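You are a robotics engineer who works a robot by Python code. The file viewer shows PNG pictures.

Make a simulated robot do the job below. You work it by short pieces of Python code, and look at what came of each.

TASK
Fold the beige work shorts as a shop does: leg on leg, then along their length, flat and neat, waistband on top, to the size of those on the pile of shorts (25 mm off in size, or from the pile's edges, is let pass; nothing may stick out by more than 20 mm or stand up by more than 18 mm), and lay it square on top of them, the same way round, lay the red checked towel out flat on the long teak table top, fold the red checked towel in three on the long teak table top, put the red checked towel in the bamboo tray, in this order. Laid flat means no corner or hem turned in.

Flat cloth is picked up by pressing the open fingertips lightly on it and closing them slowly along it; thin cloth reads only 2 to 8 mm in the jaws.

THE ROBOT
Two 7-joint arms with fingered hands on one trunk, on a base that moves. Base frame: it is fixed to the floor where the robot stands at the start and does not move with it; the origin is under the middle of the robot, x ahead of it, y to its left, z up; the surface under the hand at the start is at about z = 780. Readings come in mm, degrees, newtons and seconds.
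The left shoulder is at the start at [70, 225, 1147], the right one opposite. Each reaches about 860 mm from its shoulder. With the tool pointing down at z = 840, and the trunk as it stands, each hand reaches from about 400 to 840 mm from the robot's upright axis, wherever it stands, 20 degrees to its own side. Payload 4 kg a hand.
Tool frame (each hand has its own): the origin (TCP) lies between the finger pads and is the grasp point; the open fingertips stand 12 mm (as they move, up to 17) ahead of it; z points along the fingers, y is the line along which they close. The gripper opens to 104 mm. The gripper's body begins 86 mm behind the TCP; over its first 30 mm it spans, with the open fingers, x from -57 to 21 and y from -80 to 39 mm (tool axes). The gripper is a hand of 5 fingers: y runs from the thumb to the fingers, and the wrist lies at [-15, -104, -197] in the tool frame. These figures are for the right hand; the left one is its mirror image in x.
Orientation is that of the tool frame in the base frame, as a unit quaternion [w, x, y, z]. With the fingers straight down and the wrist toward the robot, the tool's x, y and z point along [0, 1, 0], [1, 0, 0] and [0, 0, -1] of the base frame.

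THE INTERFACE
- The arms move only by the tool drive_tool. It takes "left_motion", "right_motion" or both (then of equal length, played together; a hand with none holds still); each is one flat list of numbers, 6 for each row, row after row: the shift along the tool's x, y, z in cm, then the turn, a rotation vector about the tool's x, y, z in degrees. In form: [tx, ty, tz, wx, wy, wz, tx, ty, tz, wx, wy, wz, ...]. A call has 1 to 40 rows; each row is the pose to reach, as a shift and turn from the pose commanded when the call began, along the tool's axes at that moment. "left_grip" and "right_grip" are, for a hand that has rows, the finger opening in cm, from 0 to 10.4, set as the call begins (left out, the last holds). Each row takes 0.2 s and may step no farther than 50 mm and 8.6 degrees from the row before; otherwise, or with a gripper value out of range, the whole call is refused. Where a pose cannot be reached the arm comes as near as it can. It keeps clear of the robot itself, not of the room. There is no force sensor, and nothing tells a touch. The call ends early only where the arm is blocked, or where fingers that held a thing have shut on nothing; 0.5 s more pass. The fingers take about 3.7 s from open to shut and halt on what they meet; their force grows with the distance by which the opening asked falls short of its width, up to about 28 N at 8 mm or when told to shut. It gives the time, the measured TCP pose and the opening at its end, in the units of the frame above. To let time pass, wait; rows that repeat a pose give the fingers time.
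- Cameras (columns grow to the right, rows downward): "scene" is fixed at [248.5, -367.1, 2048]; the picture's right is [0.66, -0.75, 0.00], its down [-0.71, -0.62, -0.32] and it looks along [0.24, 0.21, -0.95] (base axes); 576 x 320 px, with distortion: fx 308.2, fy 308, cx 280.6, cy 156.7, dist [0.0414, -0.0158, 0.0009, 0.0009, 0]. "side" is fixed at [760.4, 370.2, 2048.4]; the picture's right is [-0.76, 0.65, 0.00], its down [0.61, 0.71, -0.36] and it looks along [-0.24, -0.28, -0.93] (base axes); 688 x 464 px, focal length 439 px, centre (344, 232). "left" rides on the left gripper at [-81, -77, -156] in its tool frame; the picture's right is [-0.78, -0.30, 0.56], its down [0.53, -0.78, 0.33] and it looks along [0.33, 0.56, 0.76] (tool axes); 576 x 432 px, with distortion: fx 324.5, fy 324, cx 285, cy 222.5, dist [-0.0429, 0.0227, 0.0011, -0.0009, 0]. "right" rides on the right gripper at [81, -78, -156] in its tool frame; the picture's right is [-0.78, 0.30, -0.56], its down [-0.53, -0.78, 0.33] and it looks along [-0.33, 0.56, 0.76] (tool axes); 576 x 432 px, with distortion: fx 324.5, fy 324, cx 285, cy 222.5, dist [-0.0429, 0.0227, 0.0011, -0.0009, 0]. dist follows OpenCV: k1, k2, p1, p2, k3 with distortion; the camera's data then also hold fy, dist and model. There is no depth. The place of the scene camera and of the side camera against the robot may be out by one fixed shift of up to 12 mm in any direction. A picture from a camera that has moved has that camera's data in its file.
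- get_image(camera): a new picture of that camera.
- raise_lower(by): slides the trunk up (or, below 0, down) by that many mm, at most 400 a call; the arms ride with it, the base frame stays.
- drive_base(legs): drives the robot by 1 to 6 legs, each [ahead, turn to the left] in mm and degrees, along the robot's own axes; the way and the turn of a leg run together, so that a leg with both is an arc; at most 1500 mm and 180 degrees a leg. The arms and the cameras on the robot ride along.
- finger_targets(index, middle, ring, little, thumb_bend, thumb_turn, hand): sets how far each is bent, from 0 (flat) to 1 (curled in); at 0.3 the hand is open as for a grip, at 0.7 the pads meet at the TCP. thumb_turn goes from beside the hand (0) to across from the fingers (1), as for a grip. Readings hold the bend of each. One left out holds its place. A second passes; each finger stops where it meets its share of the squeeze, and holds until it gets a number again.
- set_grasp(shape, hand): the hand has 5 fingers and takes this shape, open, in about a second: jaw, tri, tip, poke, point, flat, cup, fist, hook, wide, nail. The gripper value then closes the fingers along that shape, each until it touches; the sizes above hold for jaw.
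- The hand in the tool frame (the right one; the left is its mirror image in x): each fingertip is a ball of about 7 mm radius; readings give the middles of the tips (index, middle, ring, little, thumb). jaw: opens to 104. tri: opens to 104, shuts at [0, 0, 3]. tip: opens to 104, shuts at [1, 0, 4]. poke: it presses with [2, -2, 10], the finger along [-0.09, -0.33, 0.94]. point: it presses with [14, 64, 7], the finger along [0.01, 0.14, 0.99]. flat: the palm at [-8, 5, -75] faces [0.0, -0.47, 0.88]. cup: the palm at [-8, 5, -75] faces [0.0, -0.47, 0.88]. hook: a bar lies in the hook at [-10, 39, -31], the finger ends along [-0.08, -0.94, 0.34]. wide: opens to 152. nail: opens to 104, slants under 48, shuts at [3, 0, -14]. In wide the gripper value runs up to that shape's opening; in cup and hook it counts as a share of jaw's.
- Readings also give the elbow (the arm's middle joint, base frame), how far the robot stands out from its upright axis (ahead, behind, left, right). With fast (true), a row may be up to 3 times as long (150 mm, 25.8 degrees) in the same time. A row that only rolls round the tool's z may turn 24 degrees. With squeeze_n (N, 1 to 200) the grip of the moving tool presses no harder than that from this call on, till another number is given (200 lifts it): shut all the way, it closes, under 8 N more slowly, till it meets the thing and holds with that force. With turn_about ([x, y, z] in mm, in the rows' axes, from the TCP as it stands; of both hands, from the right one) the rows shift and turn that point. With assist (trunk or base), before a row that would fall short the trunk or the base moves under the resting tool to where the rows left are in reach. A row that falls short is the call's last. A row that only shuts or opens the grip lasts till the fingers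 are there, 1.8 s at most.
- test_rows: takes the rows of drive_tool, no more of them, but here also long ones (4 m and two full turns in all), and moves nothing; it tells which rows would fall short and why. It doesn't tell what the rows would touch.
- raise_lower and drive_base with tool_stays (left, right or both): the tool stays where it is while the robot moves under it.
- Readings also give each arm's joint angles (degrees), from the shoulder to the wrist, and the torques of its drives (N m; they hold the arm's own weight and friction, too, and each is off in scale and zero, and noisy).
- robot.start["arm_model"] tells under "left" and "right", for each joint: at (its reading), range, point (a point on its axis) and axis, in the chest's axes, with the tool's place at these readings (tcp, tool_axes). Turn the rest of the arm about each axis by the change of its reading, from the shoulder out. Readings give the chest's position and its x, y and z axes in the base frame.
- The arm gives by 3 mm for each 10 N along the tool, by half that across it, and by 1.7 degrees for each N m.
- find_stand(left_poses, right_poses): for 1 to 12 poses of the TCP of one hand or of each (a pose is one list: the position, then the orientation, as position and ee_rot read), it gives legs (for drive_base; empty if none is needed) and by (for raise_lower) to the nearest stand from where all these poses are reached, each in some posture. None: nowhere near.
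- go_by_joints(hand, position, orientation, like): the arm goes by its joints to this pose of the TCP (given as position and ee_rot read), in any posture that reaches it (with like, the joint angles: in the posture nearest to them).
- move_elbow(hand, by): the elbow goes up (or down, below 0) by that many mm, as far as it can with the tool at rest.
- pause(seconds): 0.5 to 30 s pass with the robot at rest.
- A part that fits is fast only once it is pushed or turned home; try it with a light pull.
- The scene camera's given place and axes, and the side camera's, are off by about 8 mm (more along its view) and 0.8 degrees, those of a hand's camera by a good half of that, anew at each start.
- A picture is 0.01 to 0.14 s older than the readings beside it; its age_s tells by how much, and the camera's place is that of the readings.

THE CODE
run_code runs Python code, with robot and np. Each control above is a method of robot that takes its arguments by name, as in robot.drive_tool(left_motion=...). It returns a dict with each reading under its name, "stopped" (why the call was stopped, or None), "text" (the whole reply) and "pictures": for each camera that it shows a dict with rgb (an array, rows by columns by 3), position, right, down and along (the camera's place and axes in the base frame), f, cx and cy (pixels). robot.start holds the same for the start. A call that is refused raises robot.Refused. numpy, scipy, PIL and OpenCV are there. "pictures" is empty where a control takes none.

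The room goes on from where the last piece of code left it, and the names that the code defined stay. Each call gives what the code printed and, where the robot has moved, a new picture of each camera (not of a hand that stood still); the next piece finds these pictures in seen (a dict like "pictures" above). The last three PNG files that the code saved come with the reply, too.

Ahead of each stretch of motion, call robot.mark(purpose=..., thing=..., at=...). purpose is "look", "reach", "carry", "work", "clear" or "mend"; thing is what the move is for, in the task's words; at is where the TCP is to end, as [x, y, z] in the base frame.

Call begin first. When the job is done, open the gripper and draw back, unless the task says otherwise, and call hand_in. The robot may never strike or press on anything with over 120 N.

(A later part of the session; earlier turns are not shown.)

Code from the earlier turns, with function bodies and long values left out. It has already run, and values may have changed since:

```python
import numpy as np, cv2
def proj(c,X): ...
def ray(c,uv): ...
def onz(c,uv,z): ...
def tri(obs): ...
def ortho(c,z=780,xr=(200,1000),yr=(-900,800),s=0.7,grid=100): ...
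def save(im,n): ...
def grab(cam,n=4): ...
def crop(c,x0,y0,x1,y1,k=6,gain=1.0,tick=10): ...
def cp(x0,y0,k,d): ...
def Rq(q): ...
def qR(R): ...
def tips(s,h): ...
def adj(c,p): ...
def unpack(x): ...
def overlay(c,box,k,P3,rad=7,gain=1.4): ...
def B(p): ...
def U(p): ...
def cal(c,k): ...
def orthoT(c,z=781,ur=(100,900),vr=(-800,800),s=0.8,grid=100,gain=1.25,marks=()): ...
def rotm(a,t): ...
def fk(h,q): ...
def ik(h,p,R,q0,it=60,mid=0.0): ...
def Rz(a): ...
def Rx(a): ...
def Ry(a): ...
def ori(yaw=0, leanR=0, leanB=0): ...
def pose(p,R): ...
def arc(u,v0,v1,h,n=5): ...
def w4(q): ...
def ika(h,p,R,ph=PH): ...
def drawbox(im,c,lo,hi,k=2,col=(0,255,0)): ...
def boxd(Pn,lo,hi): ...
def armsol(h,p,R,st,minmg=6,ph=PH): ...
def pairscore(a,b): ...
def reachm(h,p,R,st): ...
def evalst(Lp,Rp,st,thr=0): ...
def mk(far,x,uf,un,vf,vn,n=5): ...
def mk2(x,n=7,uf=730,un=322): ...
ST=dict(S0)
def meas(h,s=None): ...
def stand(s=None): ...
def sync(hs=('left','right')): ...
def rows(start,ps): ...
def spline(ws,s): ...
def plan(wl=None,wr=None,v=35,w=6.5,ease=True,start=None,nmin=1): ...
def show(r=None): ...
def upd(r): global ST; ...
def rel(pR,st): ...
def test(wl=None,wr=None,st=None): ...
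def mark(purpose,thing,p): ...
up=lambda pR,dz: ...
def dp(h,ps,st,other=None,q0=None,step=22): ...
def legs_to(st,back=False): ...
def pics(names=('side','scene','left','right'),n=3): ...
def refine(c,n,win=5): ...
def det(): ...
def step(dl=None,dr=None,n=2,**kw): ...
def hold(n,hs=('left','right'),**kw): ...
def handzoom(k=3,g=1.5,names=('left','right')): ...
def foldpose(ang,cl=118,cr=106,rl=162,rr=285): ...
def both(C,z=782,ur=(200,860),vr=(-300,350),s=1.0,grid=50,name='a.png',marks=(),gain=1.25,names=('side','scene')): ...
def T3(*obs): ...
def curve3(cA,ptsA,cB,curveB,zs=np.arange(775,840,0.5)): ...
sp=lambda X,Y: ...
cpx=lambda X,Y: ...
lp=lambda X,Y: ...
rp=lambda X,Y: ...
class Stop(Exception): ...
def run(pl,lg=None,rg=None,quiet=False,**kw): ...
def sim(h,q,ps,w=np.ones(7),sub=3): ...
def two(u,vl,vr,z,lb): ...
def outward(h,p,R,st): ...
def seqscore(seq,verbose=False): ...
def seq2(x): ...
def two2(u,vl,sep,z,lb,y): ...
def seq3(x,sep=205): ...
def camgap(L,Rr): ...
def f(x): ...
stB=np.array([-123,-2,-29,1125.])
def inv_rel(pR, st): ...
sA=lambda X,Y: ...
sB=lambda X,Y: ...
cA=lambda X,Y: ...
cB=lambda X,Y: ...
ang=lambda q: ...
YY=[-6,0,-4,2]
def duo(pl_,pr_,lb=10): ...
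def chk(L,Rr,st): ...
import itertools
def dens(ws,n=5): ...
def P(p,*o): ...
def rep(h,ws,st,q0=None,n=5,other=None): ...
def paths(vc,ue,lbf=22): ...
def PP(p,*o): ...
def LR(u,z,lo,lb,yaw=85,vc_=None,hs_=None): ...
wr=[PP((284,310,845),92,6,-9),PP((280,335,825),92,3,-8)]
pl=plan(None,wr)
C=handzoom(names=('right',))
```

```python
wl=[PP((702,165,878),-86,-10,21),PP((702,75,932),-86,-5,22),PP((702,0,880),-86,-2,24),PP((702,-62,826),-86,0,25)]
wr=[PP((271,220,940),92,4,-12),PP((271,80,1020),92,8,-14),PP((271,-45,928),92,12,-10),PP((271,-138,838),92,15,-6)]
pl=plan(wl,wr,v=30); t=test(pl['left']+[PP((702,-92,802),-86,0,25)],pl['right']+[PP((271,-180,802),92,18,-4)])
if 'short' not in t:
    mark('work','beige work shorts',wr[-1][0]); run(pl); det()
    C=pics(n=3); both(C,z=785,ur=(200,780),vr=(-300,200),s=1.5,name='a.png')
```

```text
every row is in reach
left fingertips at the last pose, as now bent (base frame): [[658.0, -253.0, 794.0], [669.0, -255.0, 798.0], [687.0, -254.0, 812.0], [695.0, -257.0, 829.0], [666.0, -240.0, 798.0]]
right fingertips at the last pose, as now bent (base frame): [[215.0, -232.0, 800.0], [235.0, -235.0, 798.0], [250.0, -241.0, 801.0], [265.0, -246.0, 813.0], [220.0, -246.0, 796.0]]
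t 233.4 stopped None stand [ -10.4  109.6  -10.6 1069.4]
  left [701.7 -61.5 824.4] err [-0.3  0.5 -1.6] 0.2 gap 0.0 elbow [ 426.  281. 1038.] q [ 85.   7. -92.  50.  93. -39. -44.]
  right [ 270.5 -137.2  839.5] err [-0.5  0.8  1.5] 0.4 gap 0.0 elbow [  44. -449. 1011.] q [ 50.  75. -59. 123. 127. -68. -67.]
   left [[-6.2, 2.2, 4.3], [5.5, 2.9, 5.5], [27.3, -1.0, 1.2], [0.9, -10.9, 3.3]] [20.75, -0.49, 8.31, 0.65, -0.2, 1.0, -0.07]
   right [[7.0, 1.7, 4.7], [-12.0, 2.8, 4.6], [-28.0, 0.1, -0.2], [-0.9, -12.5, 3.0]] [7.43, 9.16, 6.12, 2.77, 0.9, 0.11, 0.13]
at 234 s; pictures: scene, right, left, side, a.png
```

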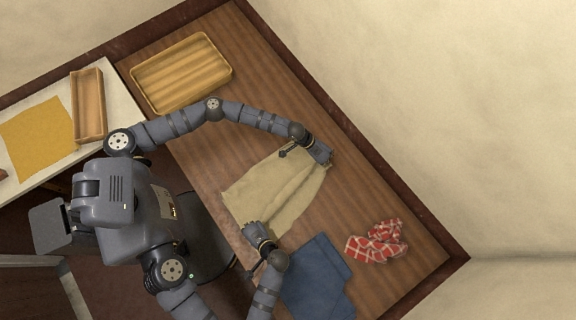

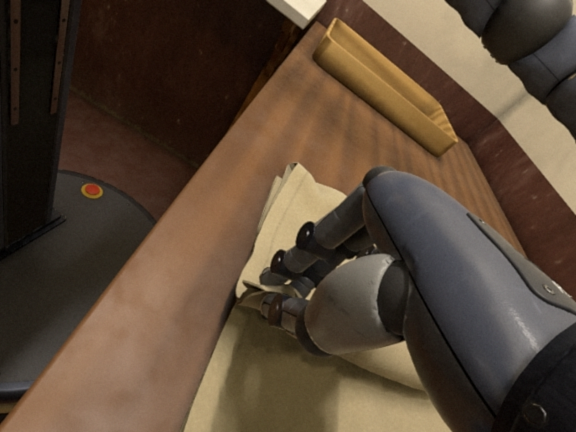

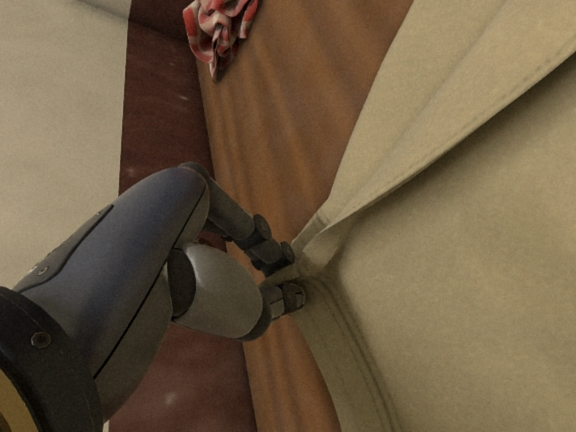

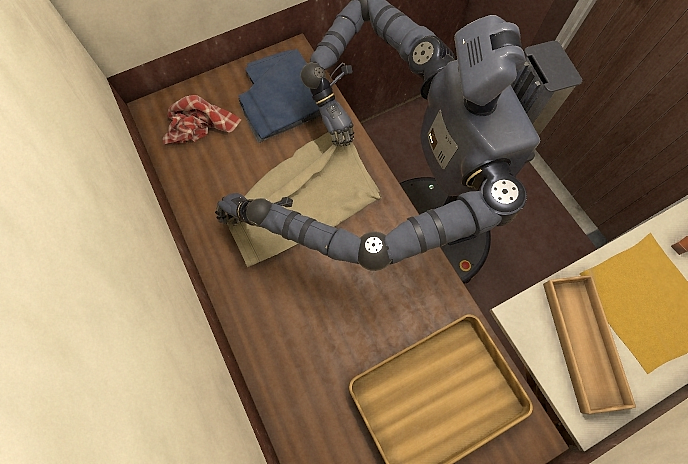

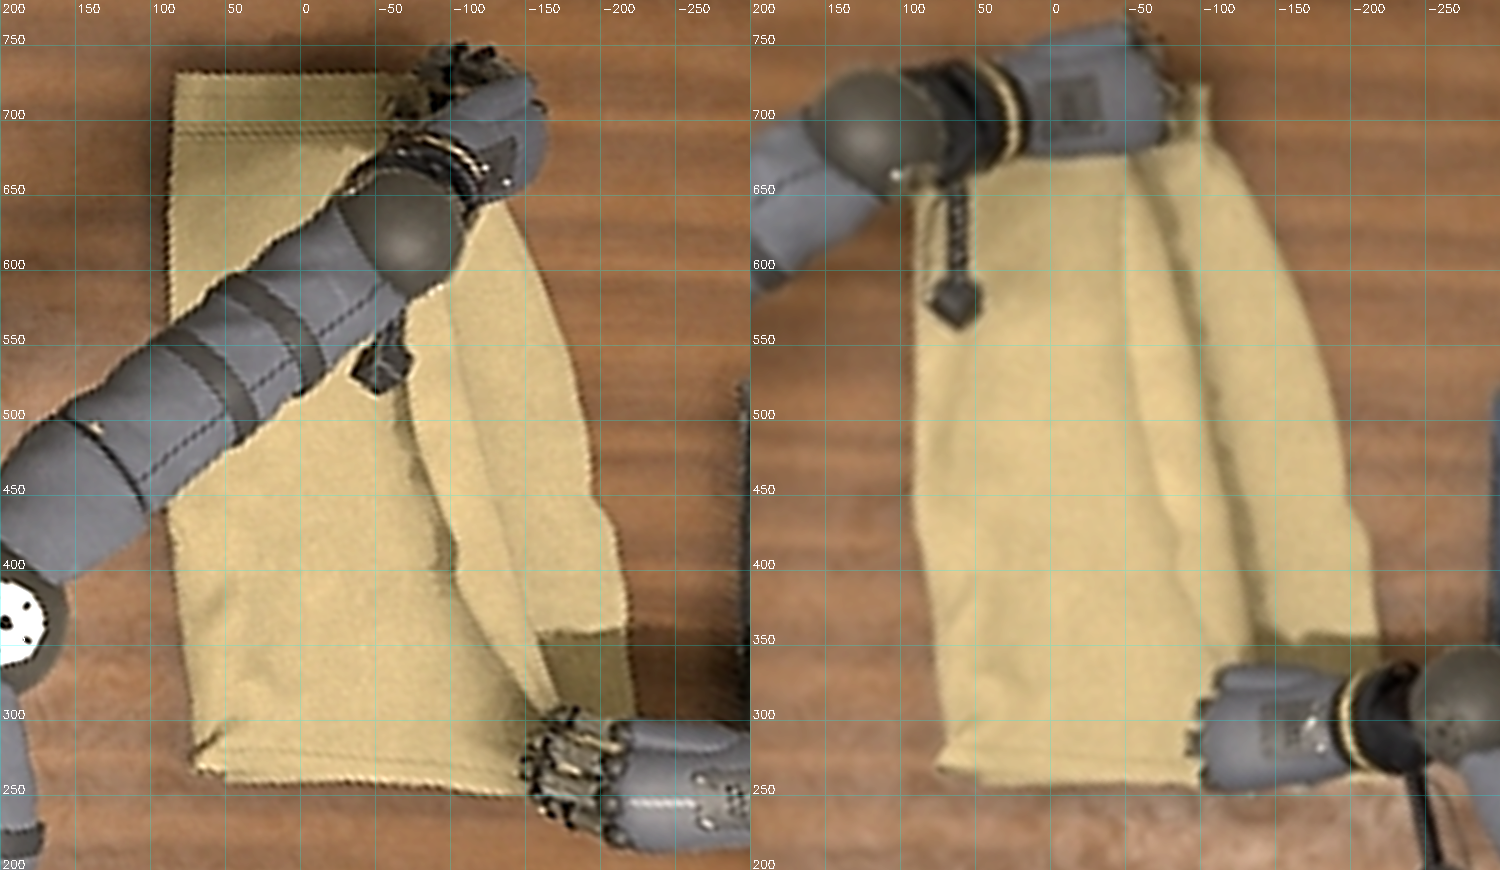

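```python
wl=[PP((702,-84,817),-86,2,26),PP((701,-96,805),-86,4,27)]
wr=[PP((272,-170,822),92,20,-5),PP((273,-185,803),92,24,-4)]
pl=plan(wl,wr,v=14); t=test(pl['left'],pl['right'])
if 'short' not in t:
    mark('work','beige work shorts',wr[-1][0]); run(pl); det()
    C=pics(n=3); both(C,z=785,ur=(200,780),vr=(-300,200),s=1.5,name='a.png')
```

```text
every row is in reach
left fingertips at the last pose, as now bent (base frame): [[656.0, -256.0, 797.0], [667.0, -258.0, 802.0], [685.0, -259.0, 816.0], [692.0, -263.0, 834.0], [664.0, -243.0, 802.0]]
right fingertips at the last pose, as now bent (base frame): [[216.0, -237.0, 802.0], [235.0, -239.0, 800.0], [250.0, -247.0, 803.0], [265.0, -253.0, 813.0], [222.0, -251.0, 797.0]]
t 235.3 stopped None stand [ -10.6  110.   -10.5 1070.1]
  left [701.1 -94.6 804. ] err [ 0.1  1.4 -1. ] 0.2 gap 0.0 elbow [ 416.  229. 1033.] q [ 84.  -2. -96.  40.  92. -39. -44.]
  right [ 272.6 -184.   804.8] err [-0.4  1.   1.8] 0.5 gap 0.0 elbow [  17. -450. 1016.] q [ 41.  79. -59. 112. 139. -69. -91.]
   left [[-6.2, 2.2, 4.3], [5.5, 2.9, 5.5], [27.3, -1.0, 1.2], [0.9, -10.9, 3.3]] [20.51, -1.13, 7.73, 0.69, -0.03, 0.78, 0.03]
   right [[7.0, 1.7, 4.7], [-12.0, 2.8, 4.6], [-28.0, 0.1, -0.2], [-0.5, -11.1, 3.4]] [6.56, 12.06, 6.04, 2.74, 0.77, -0.11, 0.07]
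at 235 s; pictures: scene, right, left, side, a.png
```

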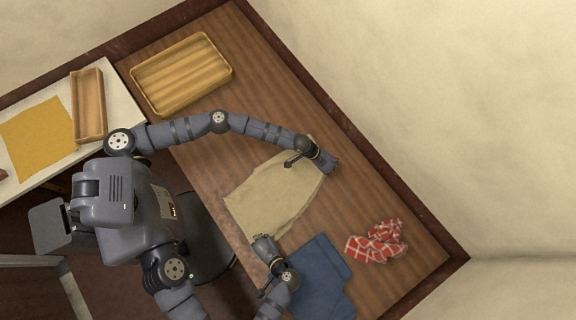

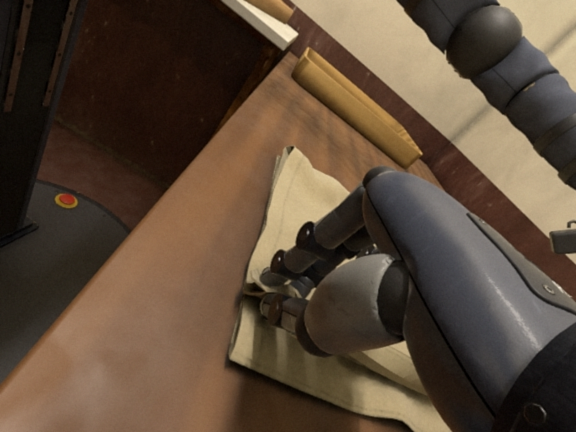

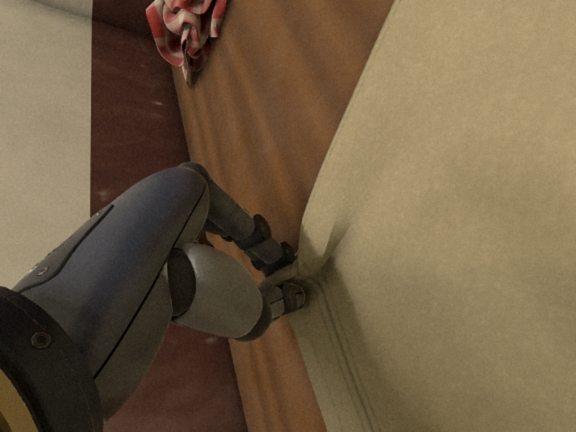

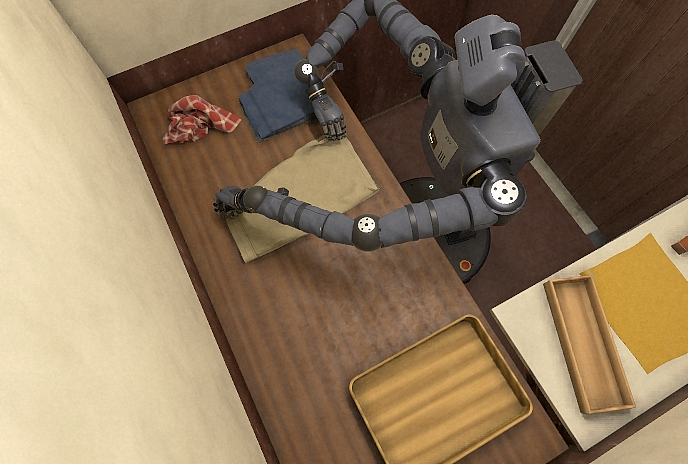

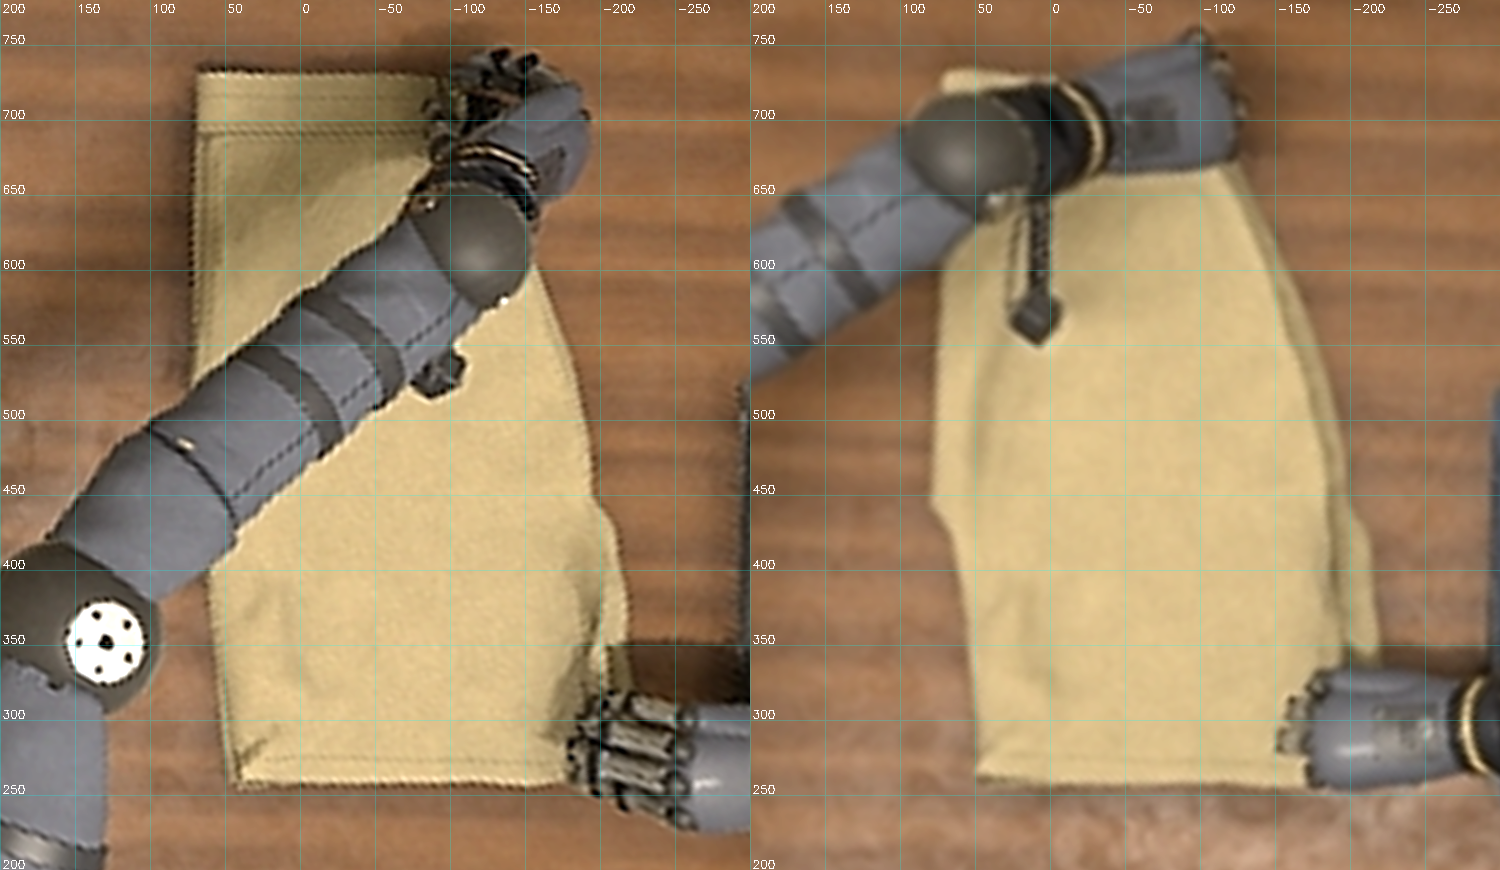

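```python
mark('clear','beige work shorts',(640,-110,880))
run(plan([PP((700,-96,802),-86,0,28)],[PP((273,-185,802),92,8,-6)],v=10,w=5),lg=28,rg=24,quiet=True)
hold(1,quiet=True); det()
C=handzoom()
```

```text
left [[-5.8, 21.2, 3.8], [10.5, 20.7, 4.2], [27.0, 21.3, 0.1], [0.5, -23.1, 4.0]] [19.85, -1.47, 7.65, 0.17, -0.02, 0.83, -0.01]
   right [[6.5, 19.4, 4.0], [-10.8, 19.1, 3.1], [-26.9, 20.4, 0.0], [0.1, -20.8, 3.4]] [6.36, 10.9, 6.48, 2.17, 1.02, 0.26, 0.03]
at 237 s; pictures: scene, right, left, side, h.png
```

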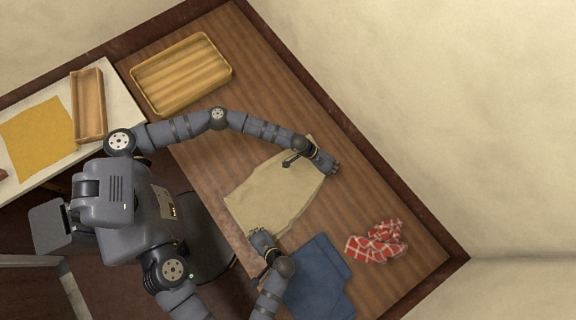

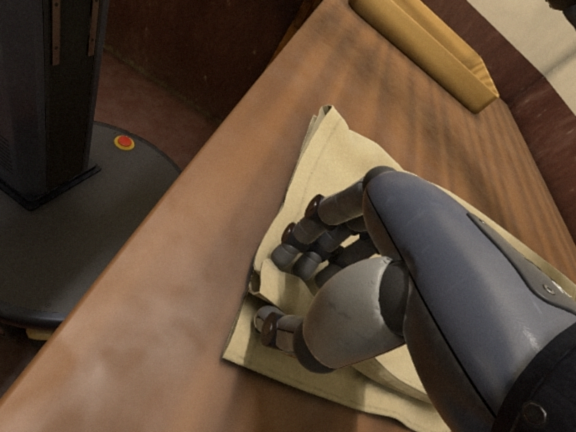

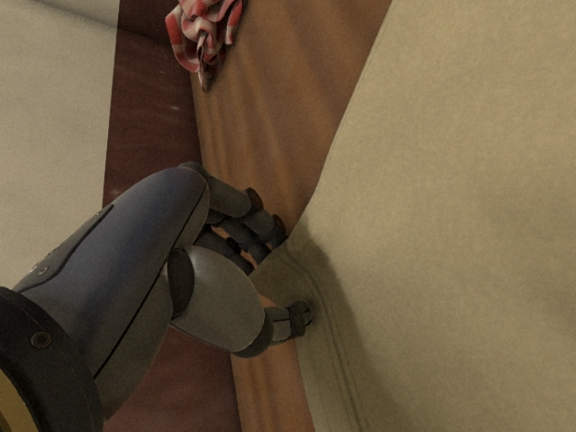

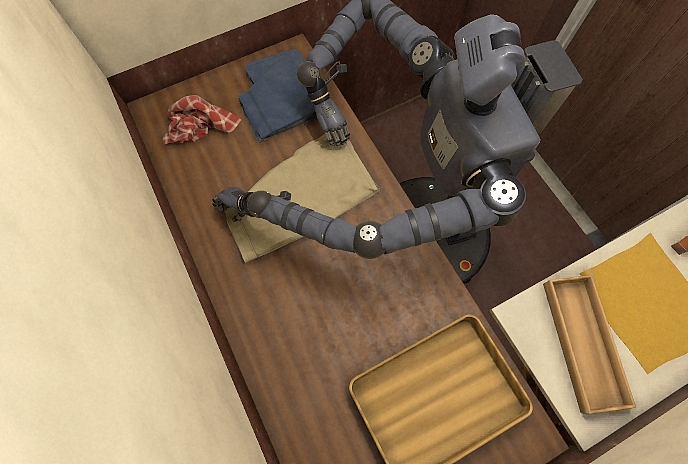

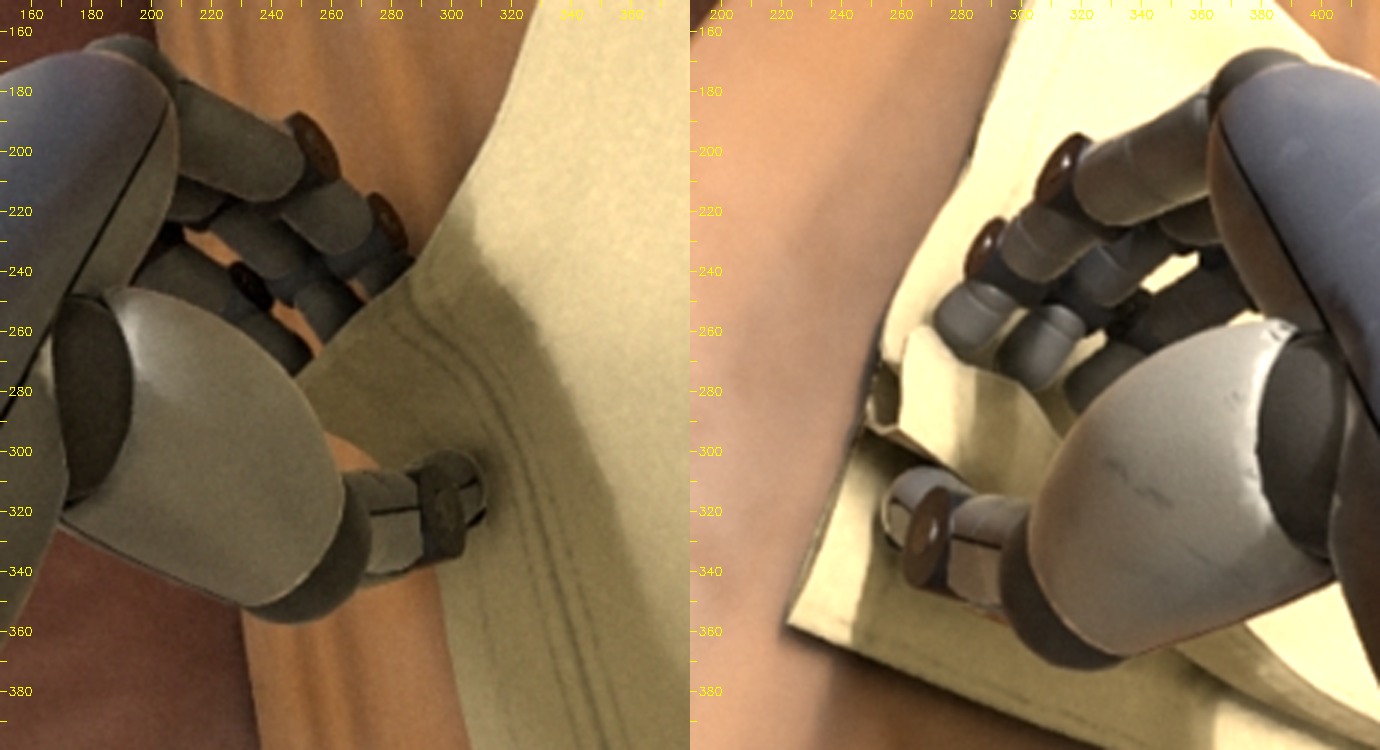

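```python
wl=[PP((698,-112,799.8),-86,0,29),PP((694,-142,800),-86,-2,31)]
wr=[PP((270,-205,798.5),92,-3,-7),PP((268,-246,798.3),92,-6,-7)]
pl=plan(wl,wr,v=11); t=test(pl['left'],pl['right'])
if 'short' not in t:
    mark('work','beige work shorts',wr[-1][0]); run(pl)
    mark('clear','beige work shorts',(620,-60,900))
    run(plan([PP((675,-135,840),-84,-2,28),PP((620,-50,905),-75,-4,20)],[PP((272,-246,835),90,0,-5),PP((310,-240,905),75,6,0)]))
    C=pics(n=3); both(C,z=785,ur=(200,780),vr=(-300,200),s=1.5,name='a.png')
```

```text
every row is in reach
left fingertips at the last pose, as now bent (base frame): [[636.0, -318.0, 793.0], [651.0, -320.0, 802.0], [662.0, -322.0, 814.0], [670.0, -323.0, 832.0], [648.0, -276.0, 794.0]]
right fingertips at the last pose, as now bent (base frame): [[201.0, -280.0, 794.0], [218.0, -284.0, 793.0], [234.0, -286.0, 794.0], [251.0, -287.0, 804.0], [199.0, -319.0, 799.0]]
t 238.9 stopped None stand [ -10.5  109.9  -10.6 1070.1]
  left [ 694.1 -140.9  799.2] err [ 0.1  1.1 -0.8] 0.3 gap 27.3 elbow [ 408.  209. 1019.] q [ 81.  -5. -95.  39.  86. -30. -40.]
  right [ 267.3 -244.7  800. ] err [-0.7  1.3  1.7] 0.4 gap 24.8 elbow [  26. -452. 1026.] q [ 51.  79. -59. 118. 112. -79. -66.]
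t 240.8 stopped None stand [ -10.5  109.6  -10.6 1070.1]
  left [620.  -49.  904.1] err [-0.   1.  -0.9] 0.2 gap 27.5 elbow [ 427.  358. 1088.] q [ 94.  21. -94.  83.  75. -41.   0.]
  right [ 309.9 -238.8  906.2] err [-0.1  1.2  1.2] 0.5 gap 24.8 elbow [   2. -454. 1054.] q [ 56.  84. -50. 117. 126. -73. -57.]
at 241 s; pictures: scene, right, left, side, a.png
```

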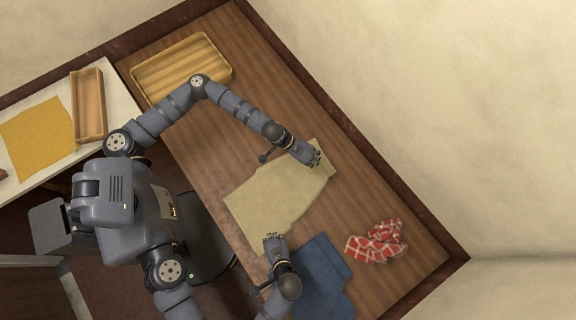

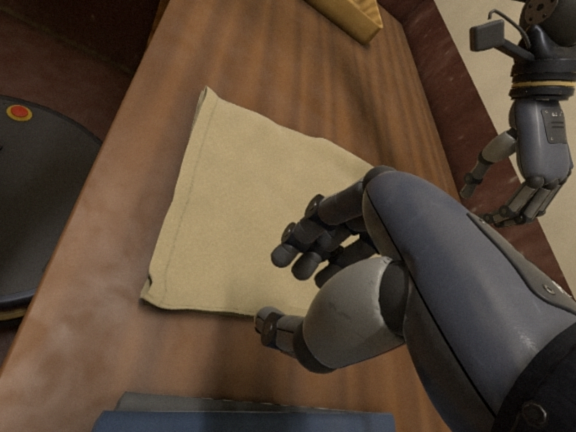

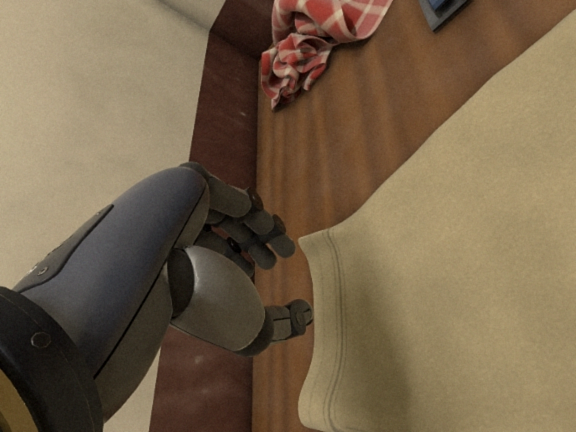

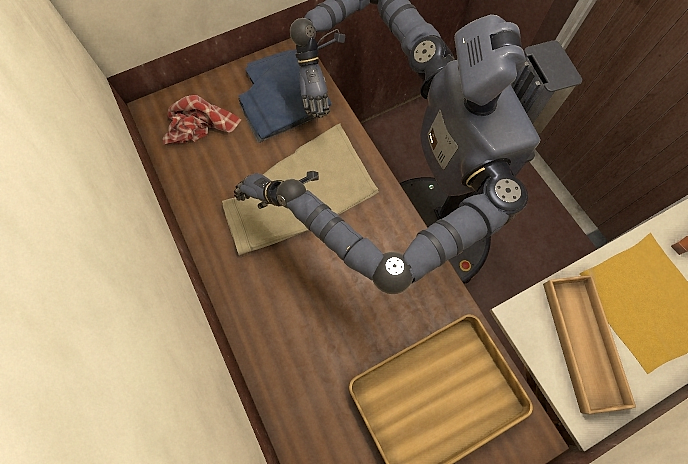

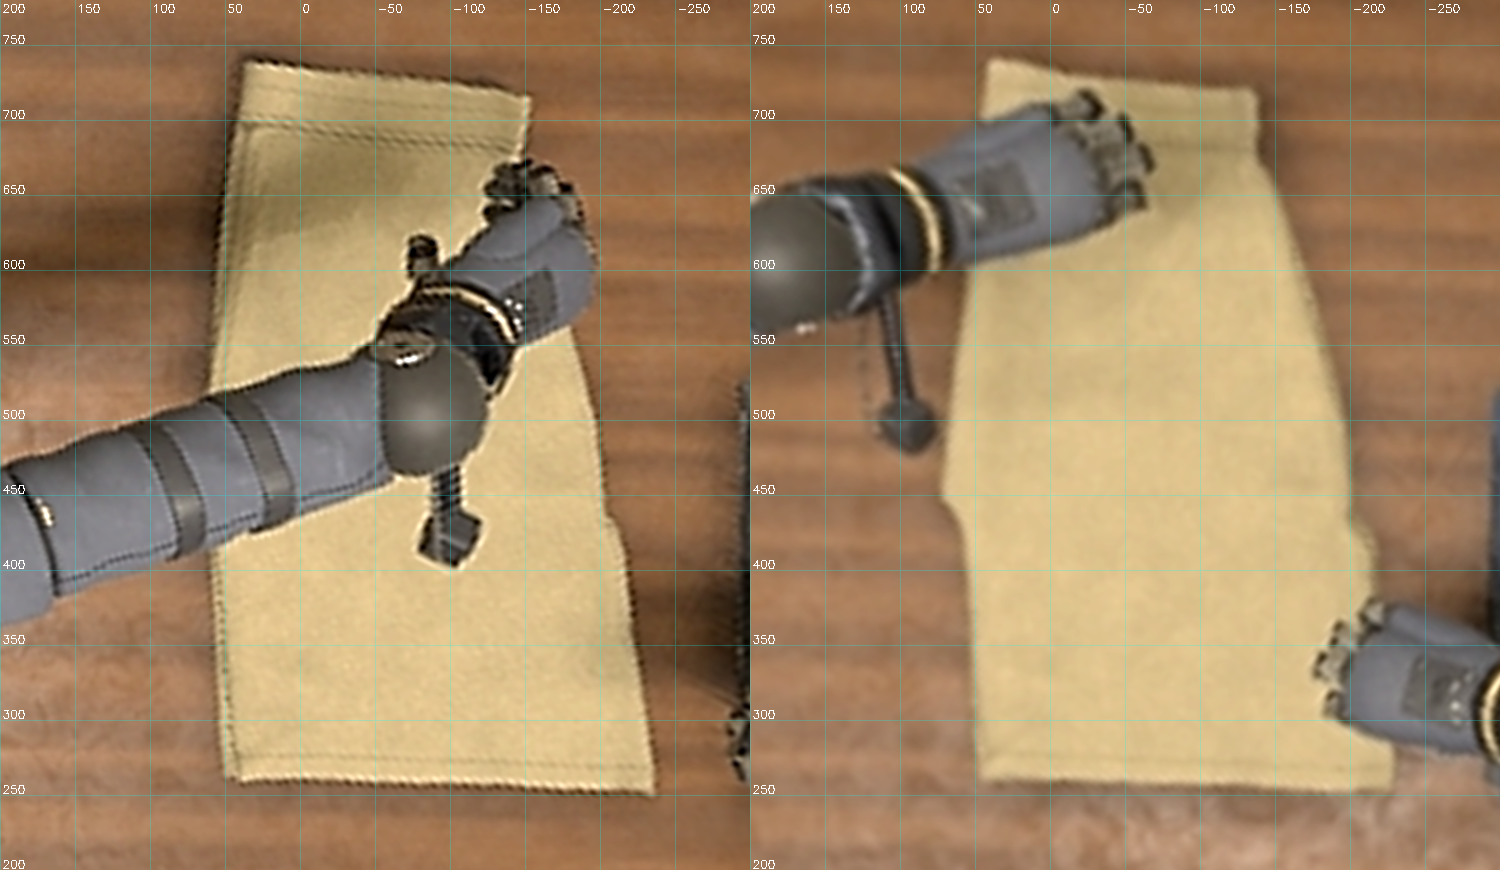

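```python
C=pics(n=4)
print('waist outer'); T3((C['left'],(299,238)),(C['side'],(222,201)))
print('waist centre'); T3((C['left'],(302,425)),(C['side'],(238,254)))
print('hem outer'); T3((C['right'],(140,297)),(C['side'],(339,124)))
print('hem inner'); T3((C['right'],(207,87)),(C['side'],(378,189)))
print(YY,stB)
def lay_ws(vl=-333,sep=198,yy=(-6,0,-6,6)):
    return [two2(u,vl,sep,z,lb,yy) for u,z,lb in ((520,1085,28),(410,960,26),(294,826,22),(235,824,10))]
out=[]
for back,hd,zb in itertools.product((0,60,120),(-30,-36,-42,-48),(1100,1150,1200)):
    n_=stand(); st=np.array([n_[0]-back*np.cos(np.radians(n_[2])),n_[1]-back*np.sin(np.radians(n_[2])),hd,zb])
    ws=lay_ws(); pl=dens([w[0] for w in ws],2); pr=dens([w[1] for w in ws],2)
    s,r=dp('left',pl,st,step=35); s2_r=dp('right',pr,st,other=[x[1] for x in r] if s>-99 else None,step=35)[0]
    rm=min(min(reachm('left',p,R,st) for p,R in pl),min(reachm('right',p,R,st) for p,R in pr))
    out.append((round(min(s,s2_r,2*rm)),st.round(0).tolist(),round(s),round(s2_r),round(rm)))
out.sort(reverse=True); print(*out[:6],sep='\n')
st=np.array([-123,-2,-29,1125.]); s,r=dp('left',pl,st,step=35); print(s,dp('right',pr,st,other=[x[1] for x in r],step=35)[0])
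```

```text
waist outer
[ 712.8 -138.2  811.7] [1.5, 1.5]
waist centre
[738.8  36.6 797.8] [2.2, 2.2]
hem outer
[ 253.8 -228.   788.7] [3.6, 3.6]
hem inner
[262.   44.1 790.7] [0.6, 0.6]
[-6, 0, -4, 2] [-123.   -2.  -29. 1125.]
(-99, [-11.0, 110.0, -30.0, 1200.0], -99, 53, 23)
(-99, [-11.0, 110.0, -30.0, 1150.0], -99, 53, 37)
(-99, [-11.0, 110.0, -30.0, 1100.0], -99, 53, 30)
(-99, [-11.0, 110.0, -36.0, 1200.0], -99, 53, 19)
(-99, [-11.0, 110.0, -36.0, 1150.0], -99, 53, 16)
(-99, [-11.0, 110.0, -36.0, 1100.0], -99, 53, 9)
34.10866218286478 16.77671546121358
at 241 s; pictures: none, as the robot has not moved
```

```python
YY=[-6,0,-6,5]
def full_ws():
    L0_,R0_p=duo((465,31,790),(446.7,-166,790),0.8)
    L1_,R1_=duo((465,20,960),(447,-177,960),12)
    return [(L0_,R0_p),(L1_,R1_),two2(480,-150,198,1085,24,YY)]+lay_ws(yy=YY)
ws=full_ws(); print([round(camgap(*w)) for w in ws])
pl=dens([w[0] for w in ws],2); pr=dens([w[1] for w in ws],2)
out=[]
for ub,vb,hd,zb in itertools.product((-170,-125,-80),(-10,20,50),(-26,-31,-36),(1110,1150)):
    st=np.array([ub,vb,hd,zb],float)
    rm=min(min(reachm('left',p,R,st) for p,R in pl),min(reachm('right',p,R,st) for p,R in pr))
    if rm<5: continue
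    s,r=dp('left',pl,st,step=35)
    if s<0: continue
    s2_r=dp('right',pr,st,other=[x[1] for x in r],step=35)[0]
    out.append((round(min(s,s2_r,2*rm)),st.round(0).tolist(),round(s),round(s2_r),round(rm)))
out.sort(reverse=True); print(*out[:12],sep='\n')
```

```text
[75, 71, 66, 65, 66, 67, 72]
(15, [-80.0, 50.0, -31.0, 1150.0], 17, 15, 25)
(15, [-80.0, 50.0, -31.0, 1110.0], 16, 15, 20)
(15, [-80.0, -10.0, -26.0, 1150.0], 15, 15, 22)
(15, [-80.0, -10.0, -26.0, 1110.0], 15, 15, 22)
(15, [-125.0, 20.0, -26.0, 1150.0], 23, 15, 25)
(15, [-125.0, 20.0, -26.0, 1110.0], 26, 15, 20)
(15, [-125.0, -10.0, -26.0, 1150.0], 30, 15, 42)
(15, [-125.0, -10.0, -26.0, 1110.0], 32, 15, 37)
(15, [-125.0, -10.0, -31.0, 1150.0], 30, 15, 23)
(15, [-125.0, -10.0, -31.0, 1110.0], 30, 15, 18)
(14, [-80.0, 20.0, -26.0, 1150.0], 14, 15, 34)
(14, [-80.0, 20.0, -26.0, 1110.0], 14, 15, 33)
at 241 s; pictures: none, as the robot has not moved
```

```python
SB=np.array([-120,20,-27,1135.])
dz=SB[3]-stand()[3]
Lh,Rh=duo((463,33,985-dz),(445,-168,985-dz),6)
Lh=inv_rel(Lh,SB); Rh=inv_rel(Rh,SB); print(Lh[0],Rh[0])
wl=[PP((590,130,925),-35,-6,12),Lh]; wr=[PP((440,-100,925),45,6,4),Rh]
pl=plan(wl,wr); t=test(pl['left'],pl['right'])
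print(min(camgap(a,b) for a,b in zip(pl['left'],pl['right'])))
if 'short' not in t:
    mark('reach','beige work shorts',(463,33,985))
    run(pl,lg=100,rg=100)
    upd(robot.raise_lower(by=float(SB[3]-stand()[3]))); sync()
    print(legs_to(SB,back=True)); show()
    if min(meas('left')[0][2],meas('right')[0][2])>965:
        upd(robot.drive_base(legs=legs_to(SB,back=True))); sync(); show()
    C=pics(n=3); both(C,z=785,ur=(200,780),vr=(-300,200),s=1.5,name='a.png')
```

```text
[545.  287.2 920.1] [584.6  89.3 920.1]
every row is in reach
left fingertips at the last pose, as now bent (base frame): [[617.0, 146.0, 918.0], [619.0, 162.0, 916.0], [622.0, 178.0, 919.0], [624.0, 195.0, 929.0], [575.0, 157.0, 913.0]]
right fingertips at the last pose, as now bent (base frame): [[610.0, -43.0, 919.0], [609.0, -60.0, 919.0], [609.0, -76.0, 920.0], [609.0, -93.0, 931.0], [571.0, -47.0, 916.0]]
77.42036933648667
t 244.3 stopped None stand [ -10.4  110.2  -10.6 1069.5]
  left [545.  287.9 919.4] err [ 0.   0.7 -0.7] 0.3 gap 94.9 elbow [ 287.  590. 1080.] q [ 94.  69. -88. 128.  53. -78.  80.]
  right [586.   89.4 920.9] err [1.3 0.1 0.8] 0.4 gap 96.2 elbow [ 327. -227. 1020.] q [ 80.  11. -71.  90.  48. -77.  55.]
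[[0, 49.83827337868826], [-142.2620824773296, 0], [0, -66.28515178624014]]
t 245.7 stopped None stand [  -9.9  110.1  -10.6 1135.5]
  left [545.4 288.1 983.3] err [0. 0. 0.] 0.0 gap 94.9 elbow [ 287.  591. 1147.] q [ 95.  69. -90. 128.  53. -78.  80.]
  right [586.1  89.1 985.3] err [0. 0. 0.] 0.0 gap 96.2 elbow [ 327. -229. 1088.] q [ 81.  11. -72.  90.  48. -76.  56.]
t 252.2 stopped None stand [-118.5   21.5  -26.5 1135.5]
  left [464.6  39.8 984.8] err [0. 0. 0.] 0.0 gap 94.9 elbow [ 300.  401. 1147.] q [ 95.  69. -89. 128.  54. -78.  80.]
  right [ 449.  -162.   986.3] err [0. 0. 0.] 0.0 gap 96.2 elbow [ 113. -397. 1088.] q [ 81.  11. -72.  90.  48. -77.  56.]
at 252 s; pictures: scene, right, left, side, a.png
```

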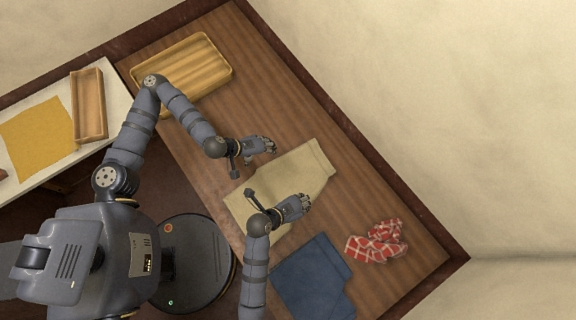

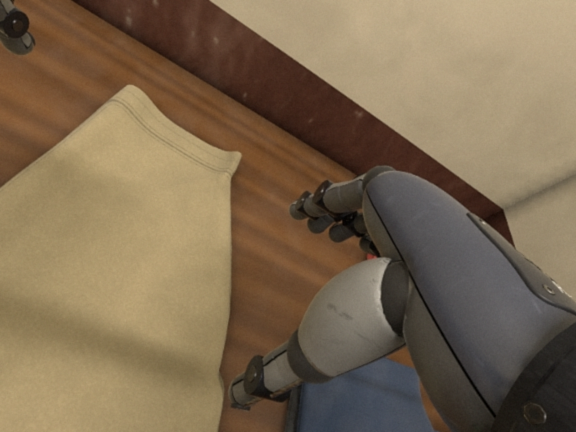

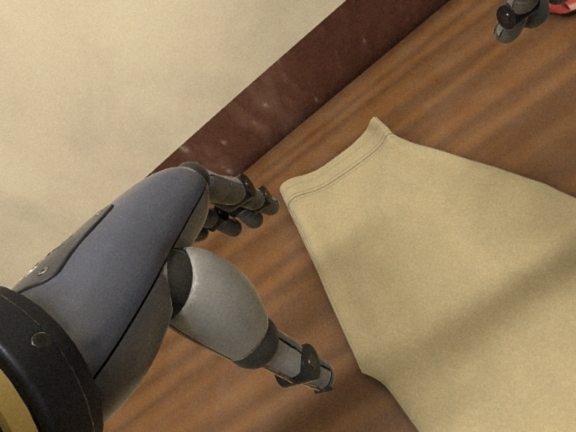

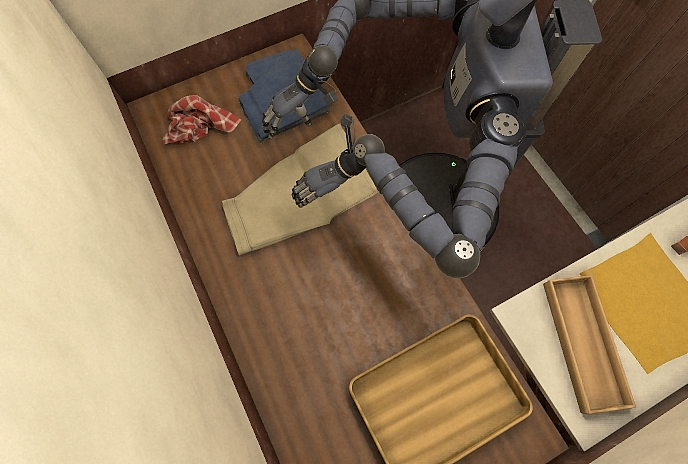

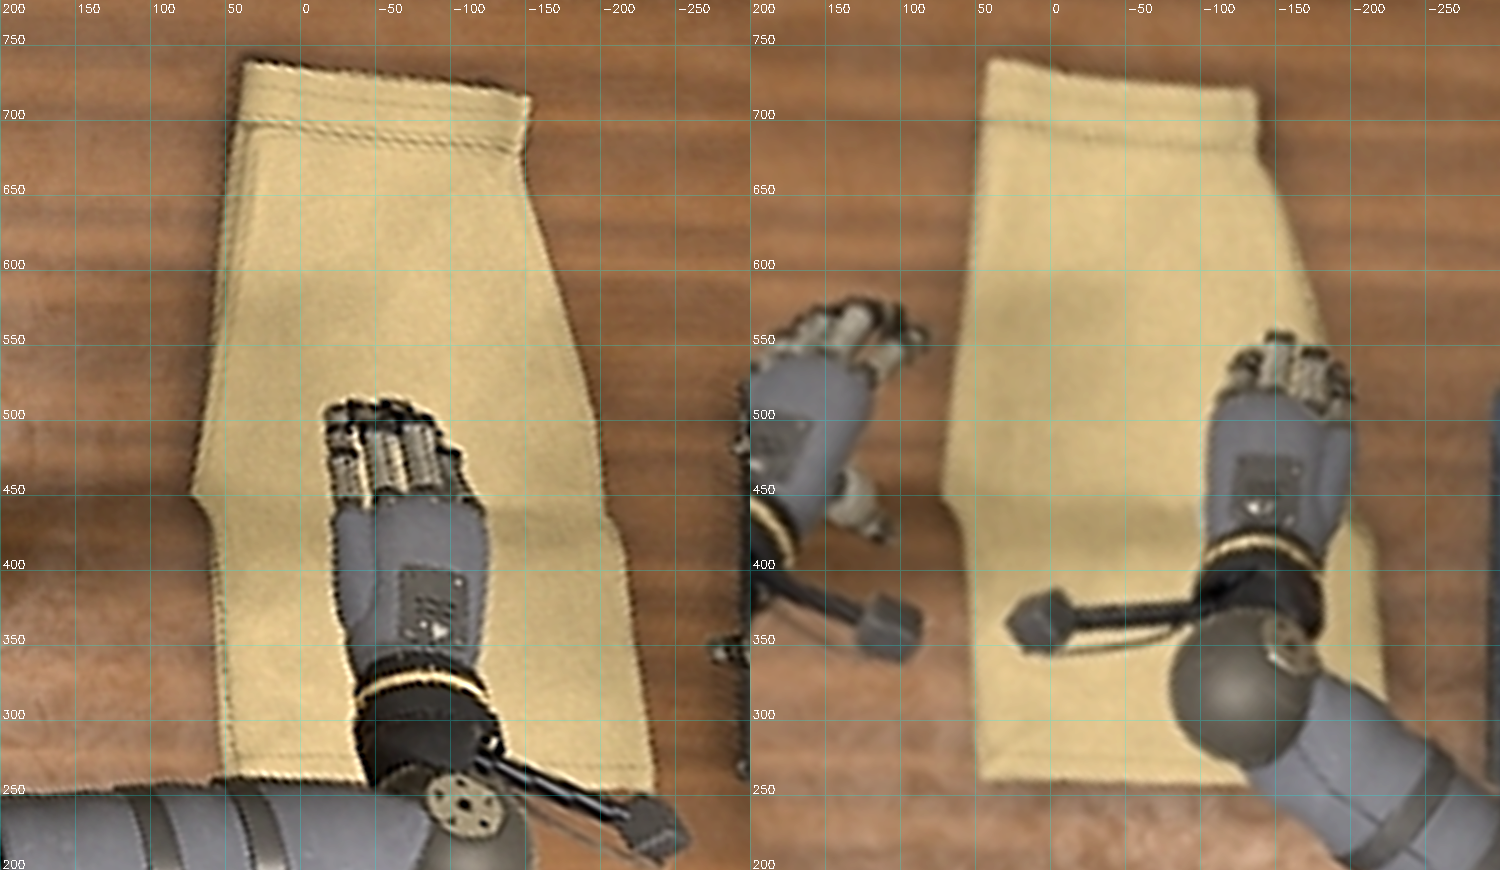

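```python
T3((C['left'],(282,184)),(C['right'],(131,85))); T3((C['left'],(375,117)),(C['right'],(241,153))); T3((C['left'],(362,372)),(C['side'],(328,225)))
save(np.hstack([orthoT(C[k],z=785,ur=(380,780),vr=(-400,130),s=1.6,grid=50) for k in ('left','right')]),'b.png')
det()
def tipsT(h,pR): return np.array(ST[h+'_fingertips'])@pR[1].T+pR[0]
Lg,Rg=duo((465,29,795.5),(446.5,-166,795.5),0.8)
print(tipsT('left',Lg).round(1)); print(tipsT('right',Rg).round(1)); print(camgap(Lg,Rg))
save(np.hstack([orthoT(C[k],z=803,ur=(200,560),vr=(-650,-250),s=2.2,grid=50) for k in ('side','scene')]),'c.png')
```

```text
[716.7  26.  819.5] [0.3, 0.3]
[ 715.6 -139.1  808.6] [1.4, 1.4]
[454.5  73.2 773.5] [0.7, 0.7]
   left [[-5.9, 55.8, 2.7], [11.4, 56.6, 3.1], [26.6, 56.9, -0.3], [0.1, -57.8, 2.9]] [11.24, -0.64, 8.98, 0.31, -0.78, 0.22, -0.06]
   right [[6.0, 57.2, 2.8], [-11.6, 56.7, 4.1], [-27.3, 57.7, 0.5], [0.2, -57.6, 1.9]] [14.44, -1.28, 6.99, 1.75, -0.69, 0.65, 0.08]
[[518.5  12.  794.8]
 [522.7  28.7 792.6]
 [526.   43.8 794.5]
 [528.5  62.1 811.8]
 [408.4  40.1 791.2]]
[[ 504.1 -165.3  794. ]
 [ 501.9 -182.6  791.2]
 [ 501.4 -198.6  793.4]
 [ 493.9 -214.3  809.5]
 [ 389.2 -160.1  792.8]]
73.0946474756504
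at 252 s; pictures: b.png, c.png
```

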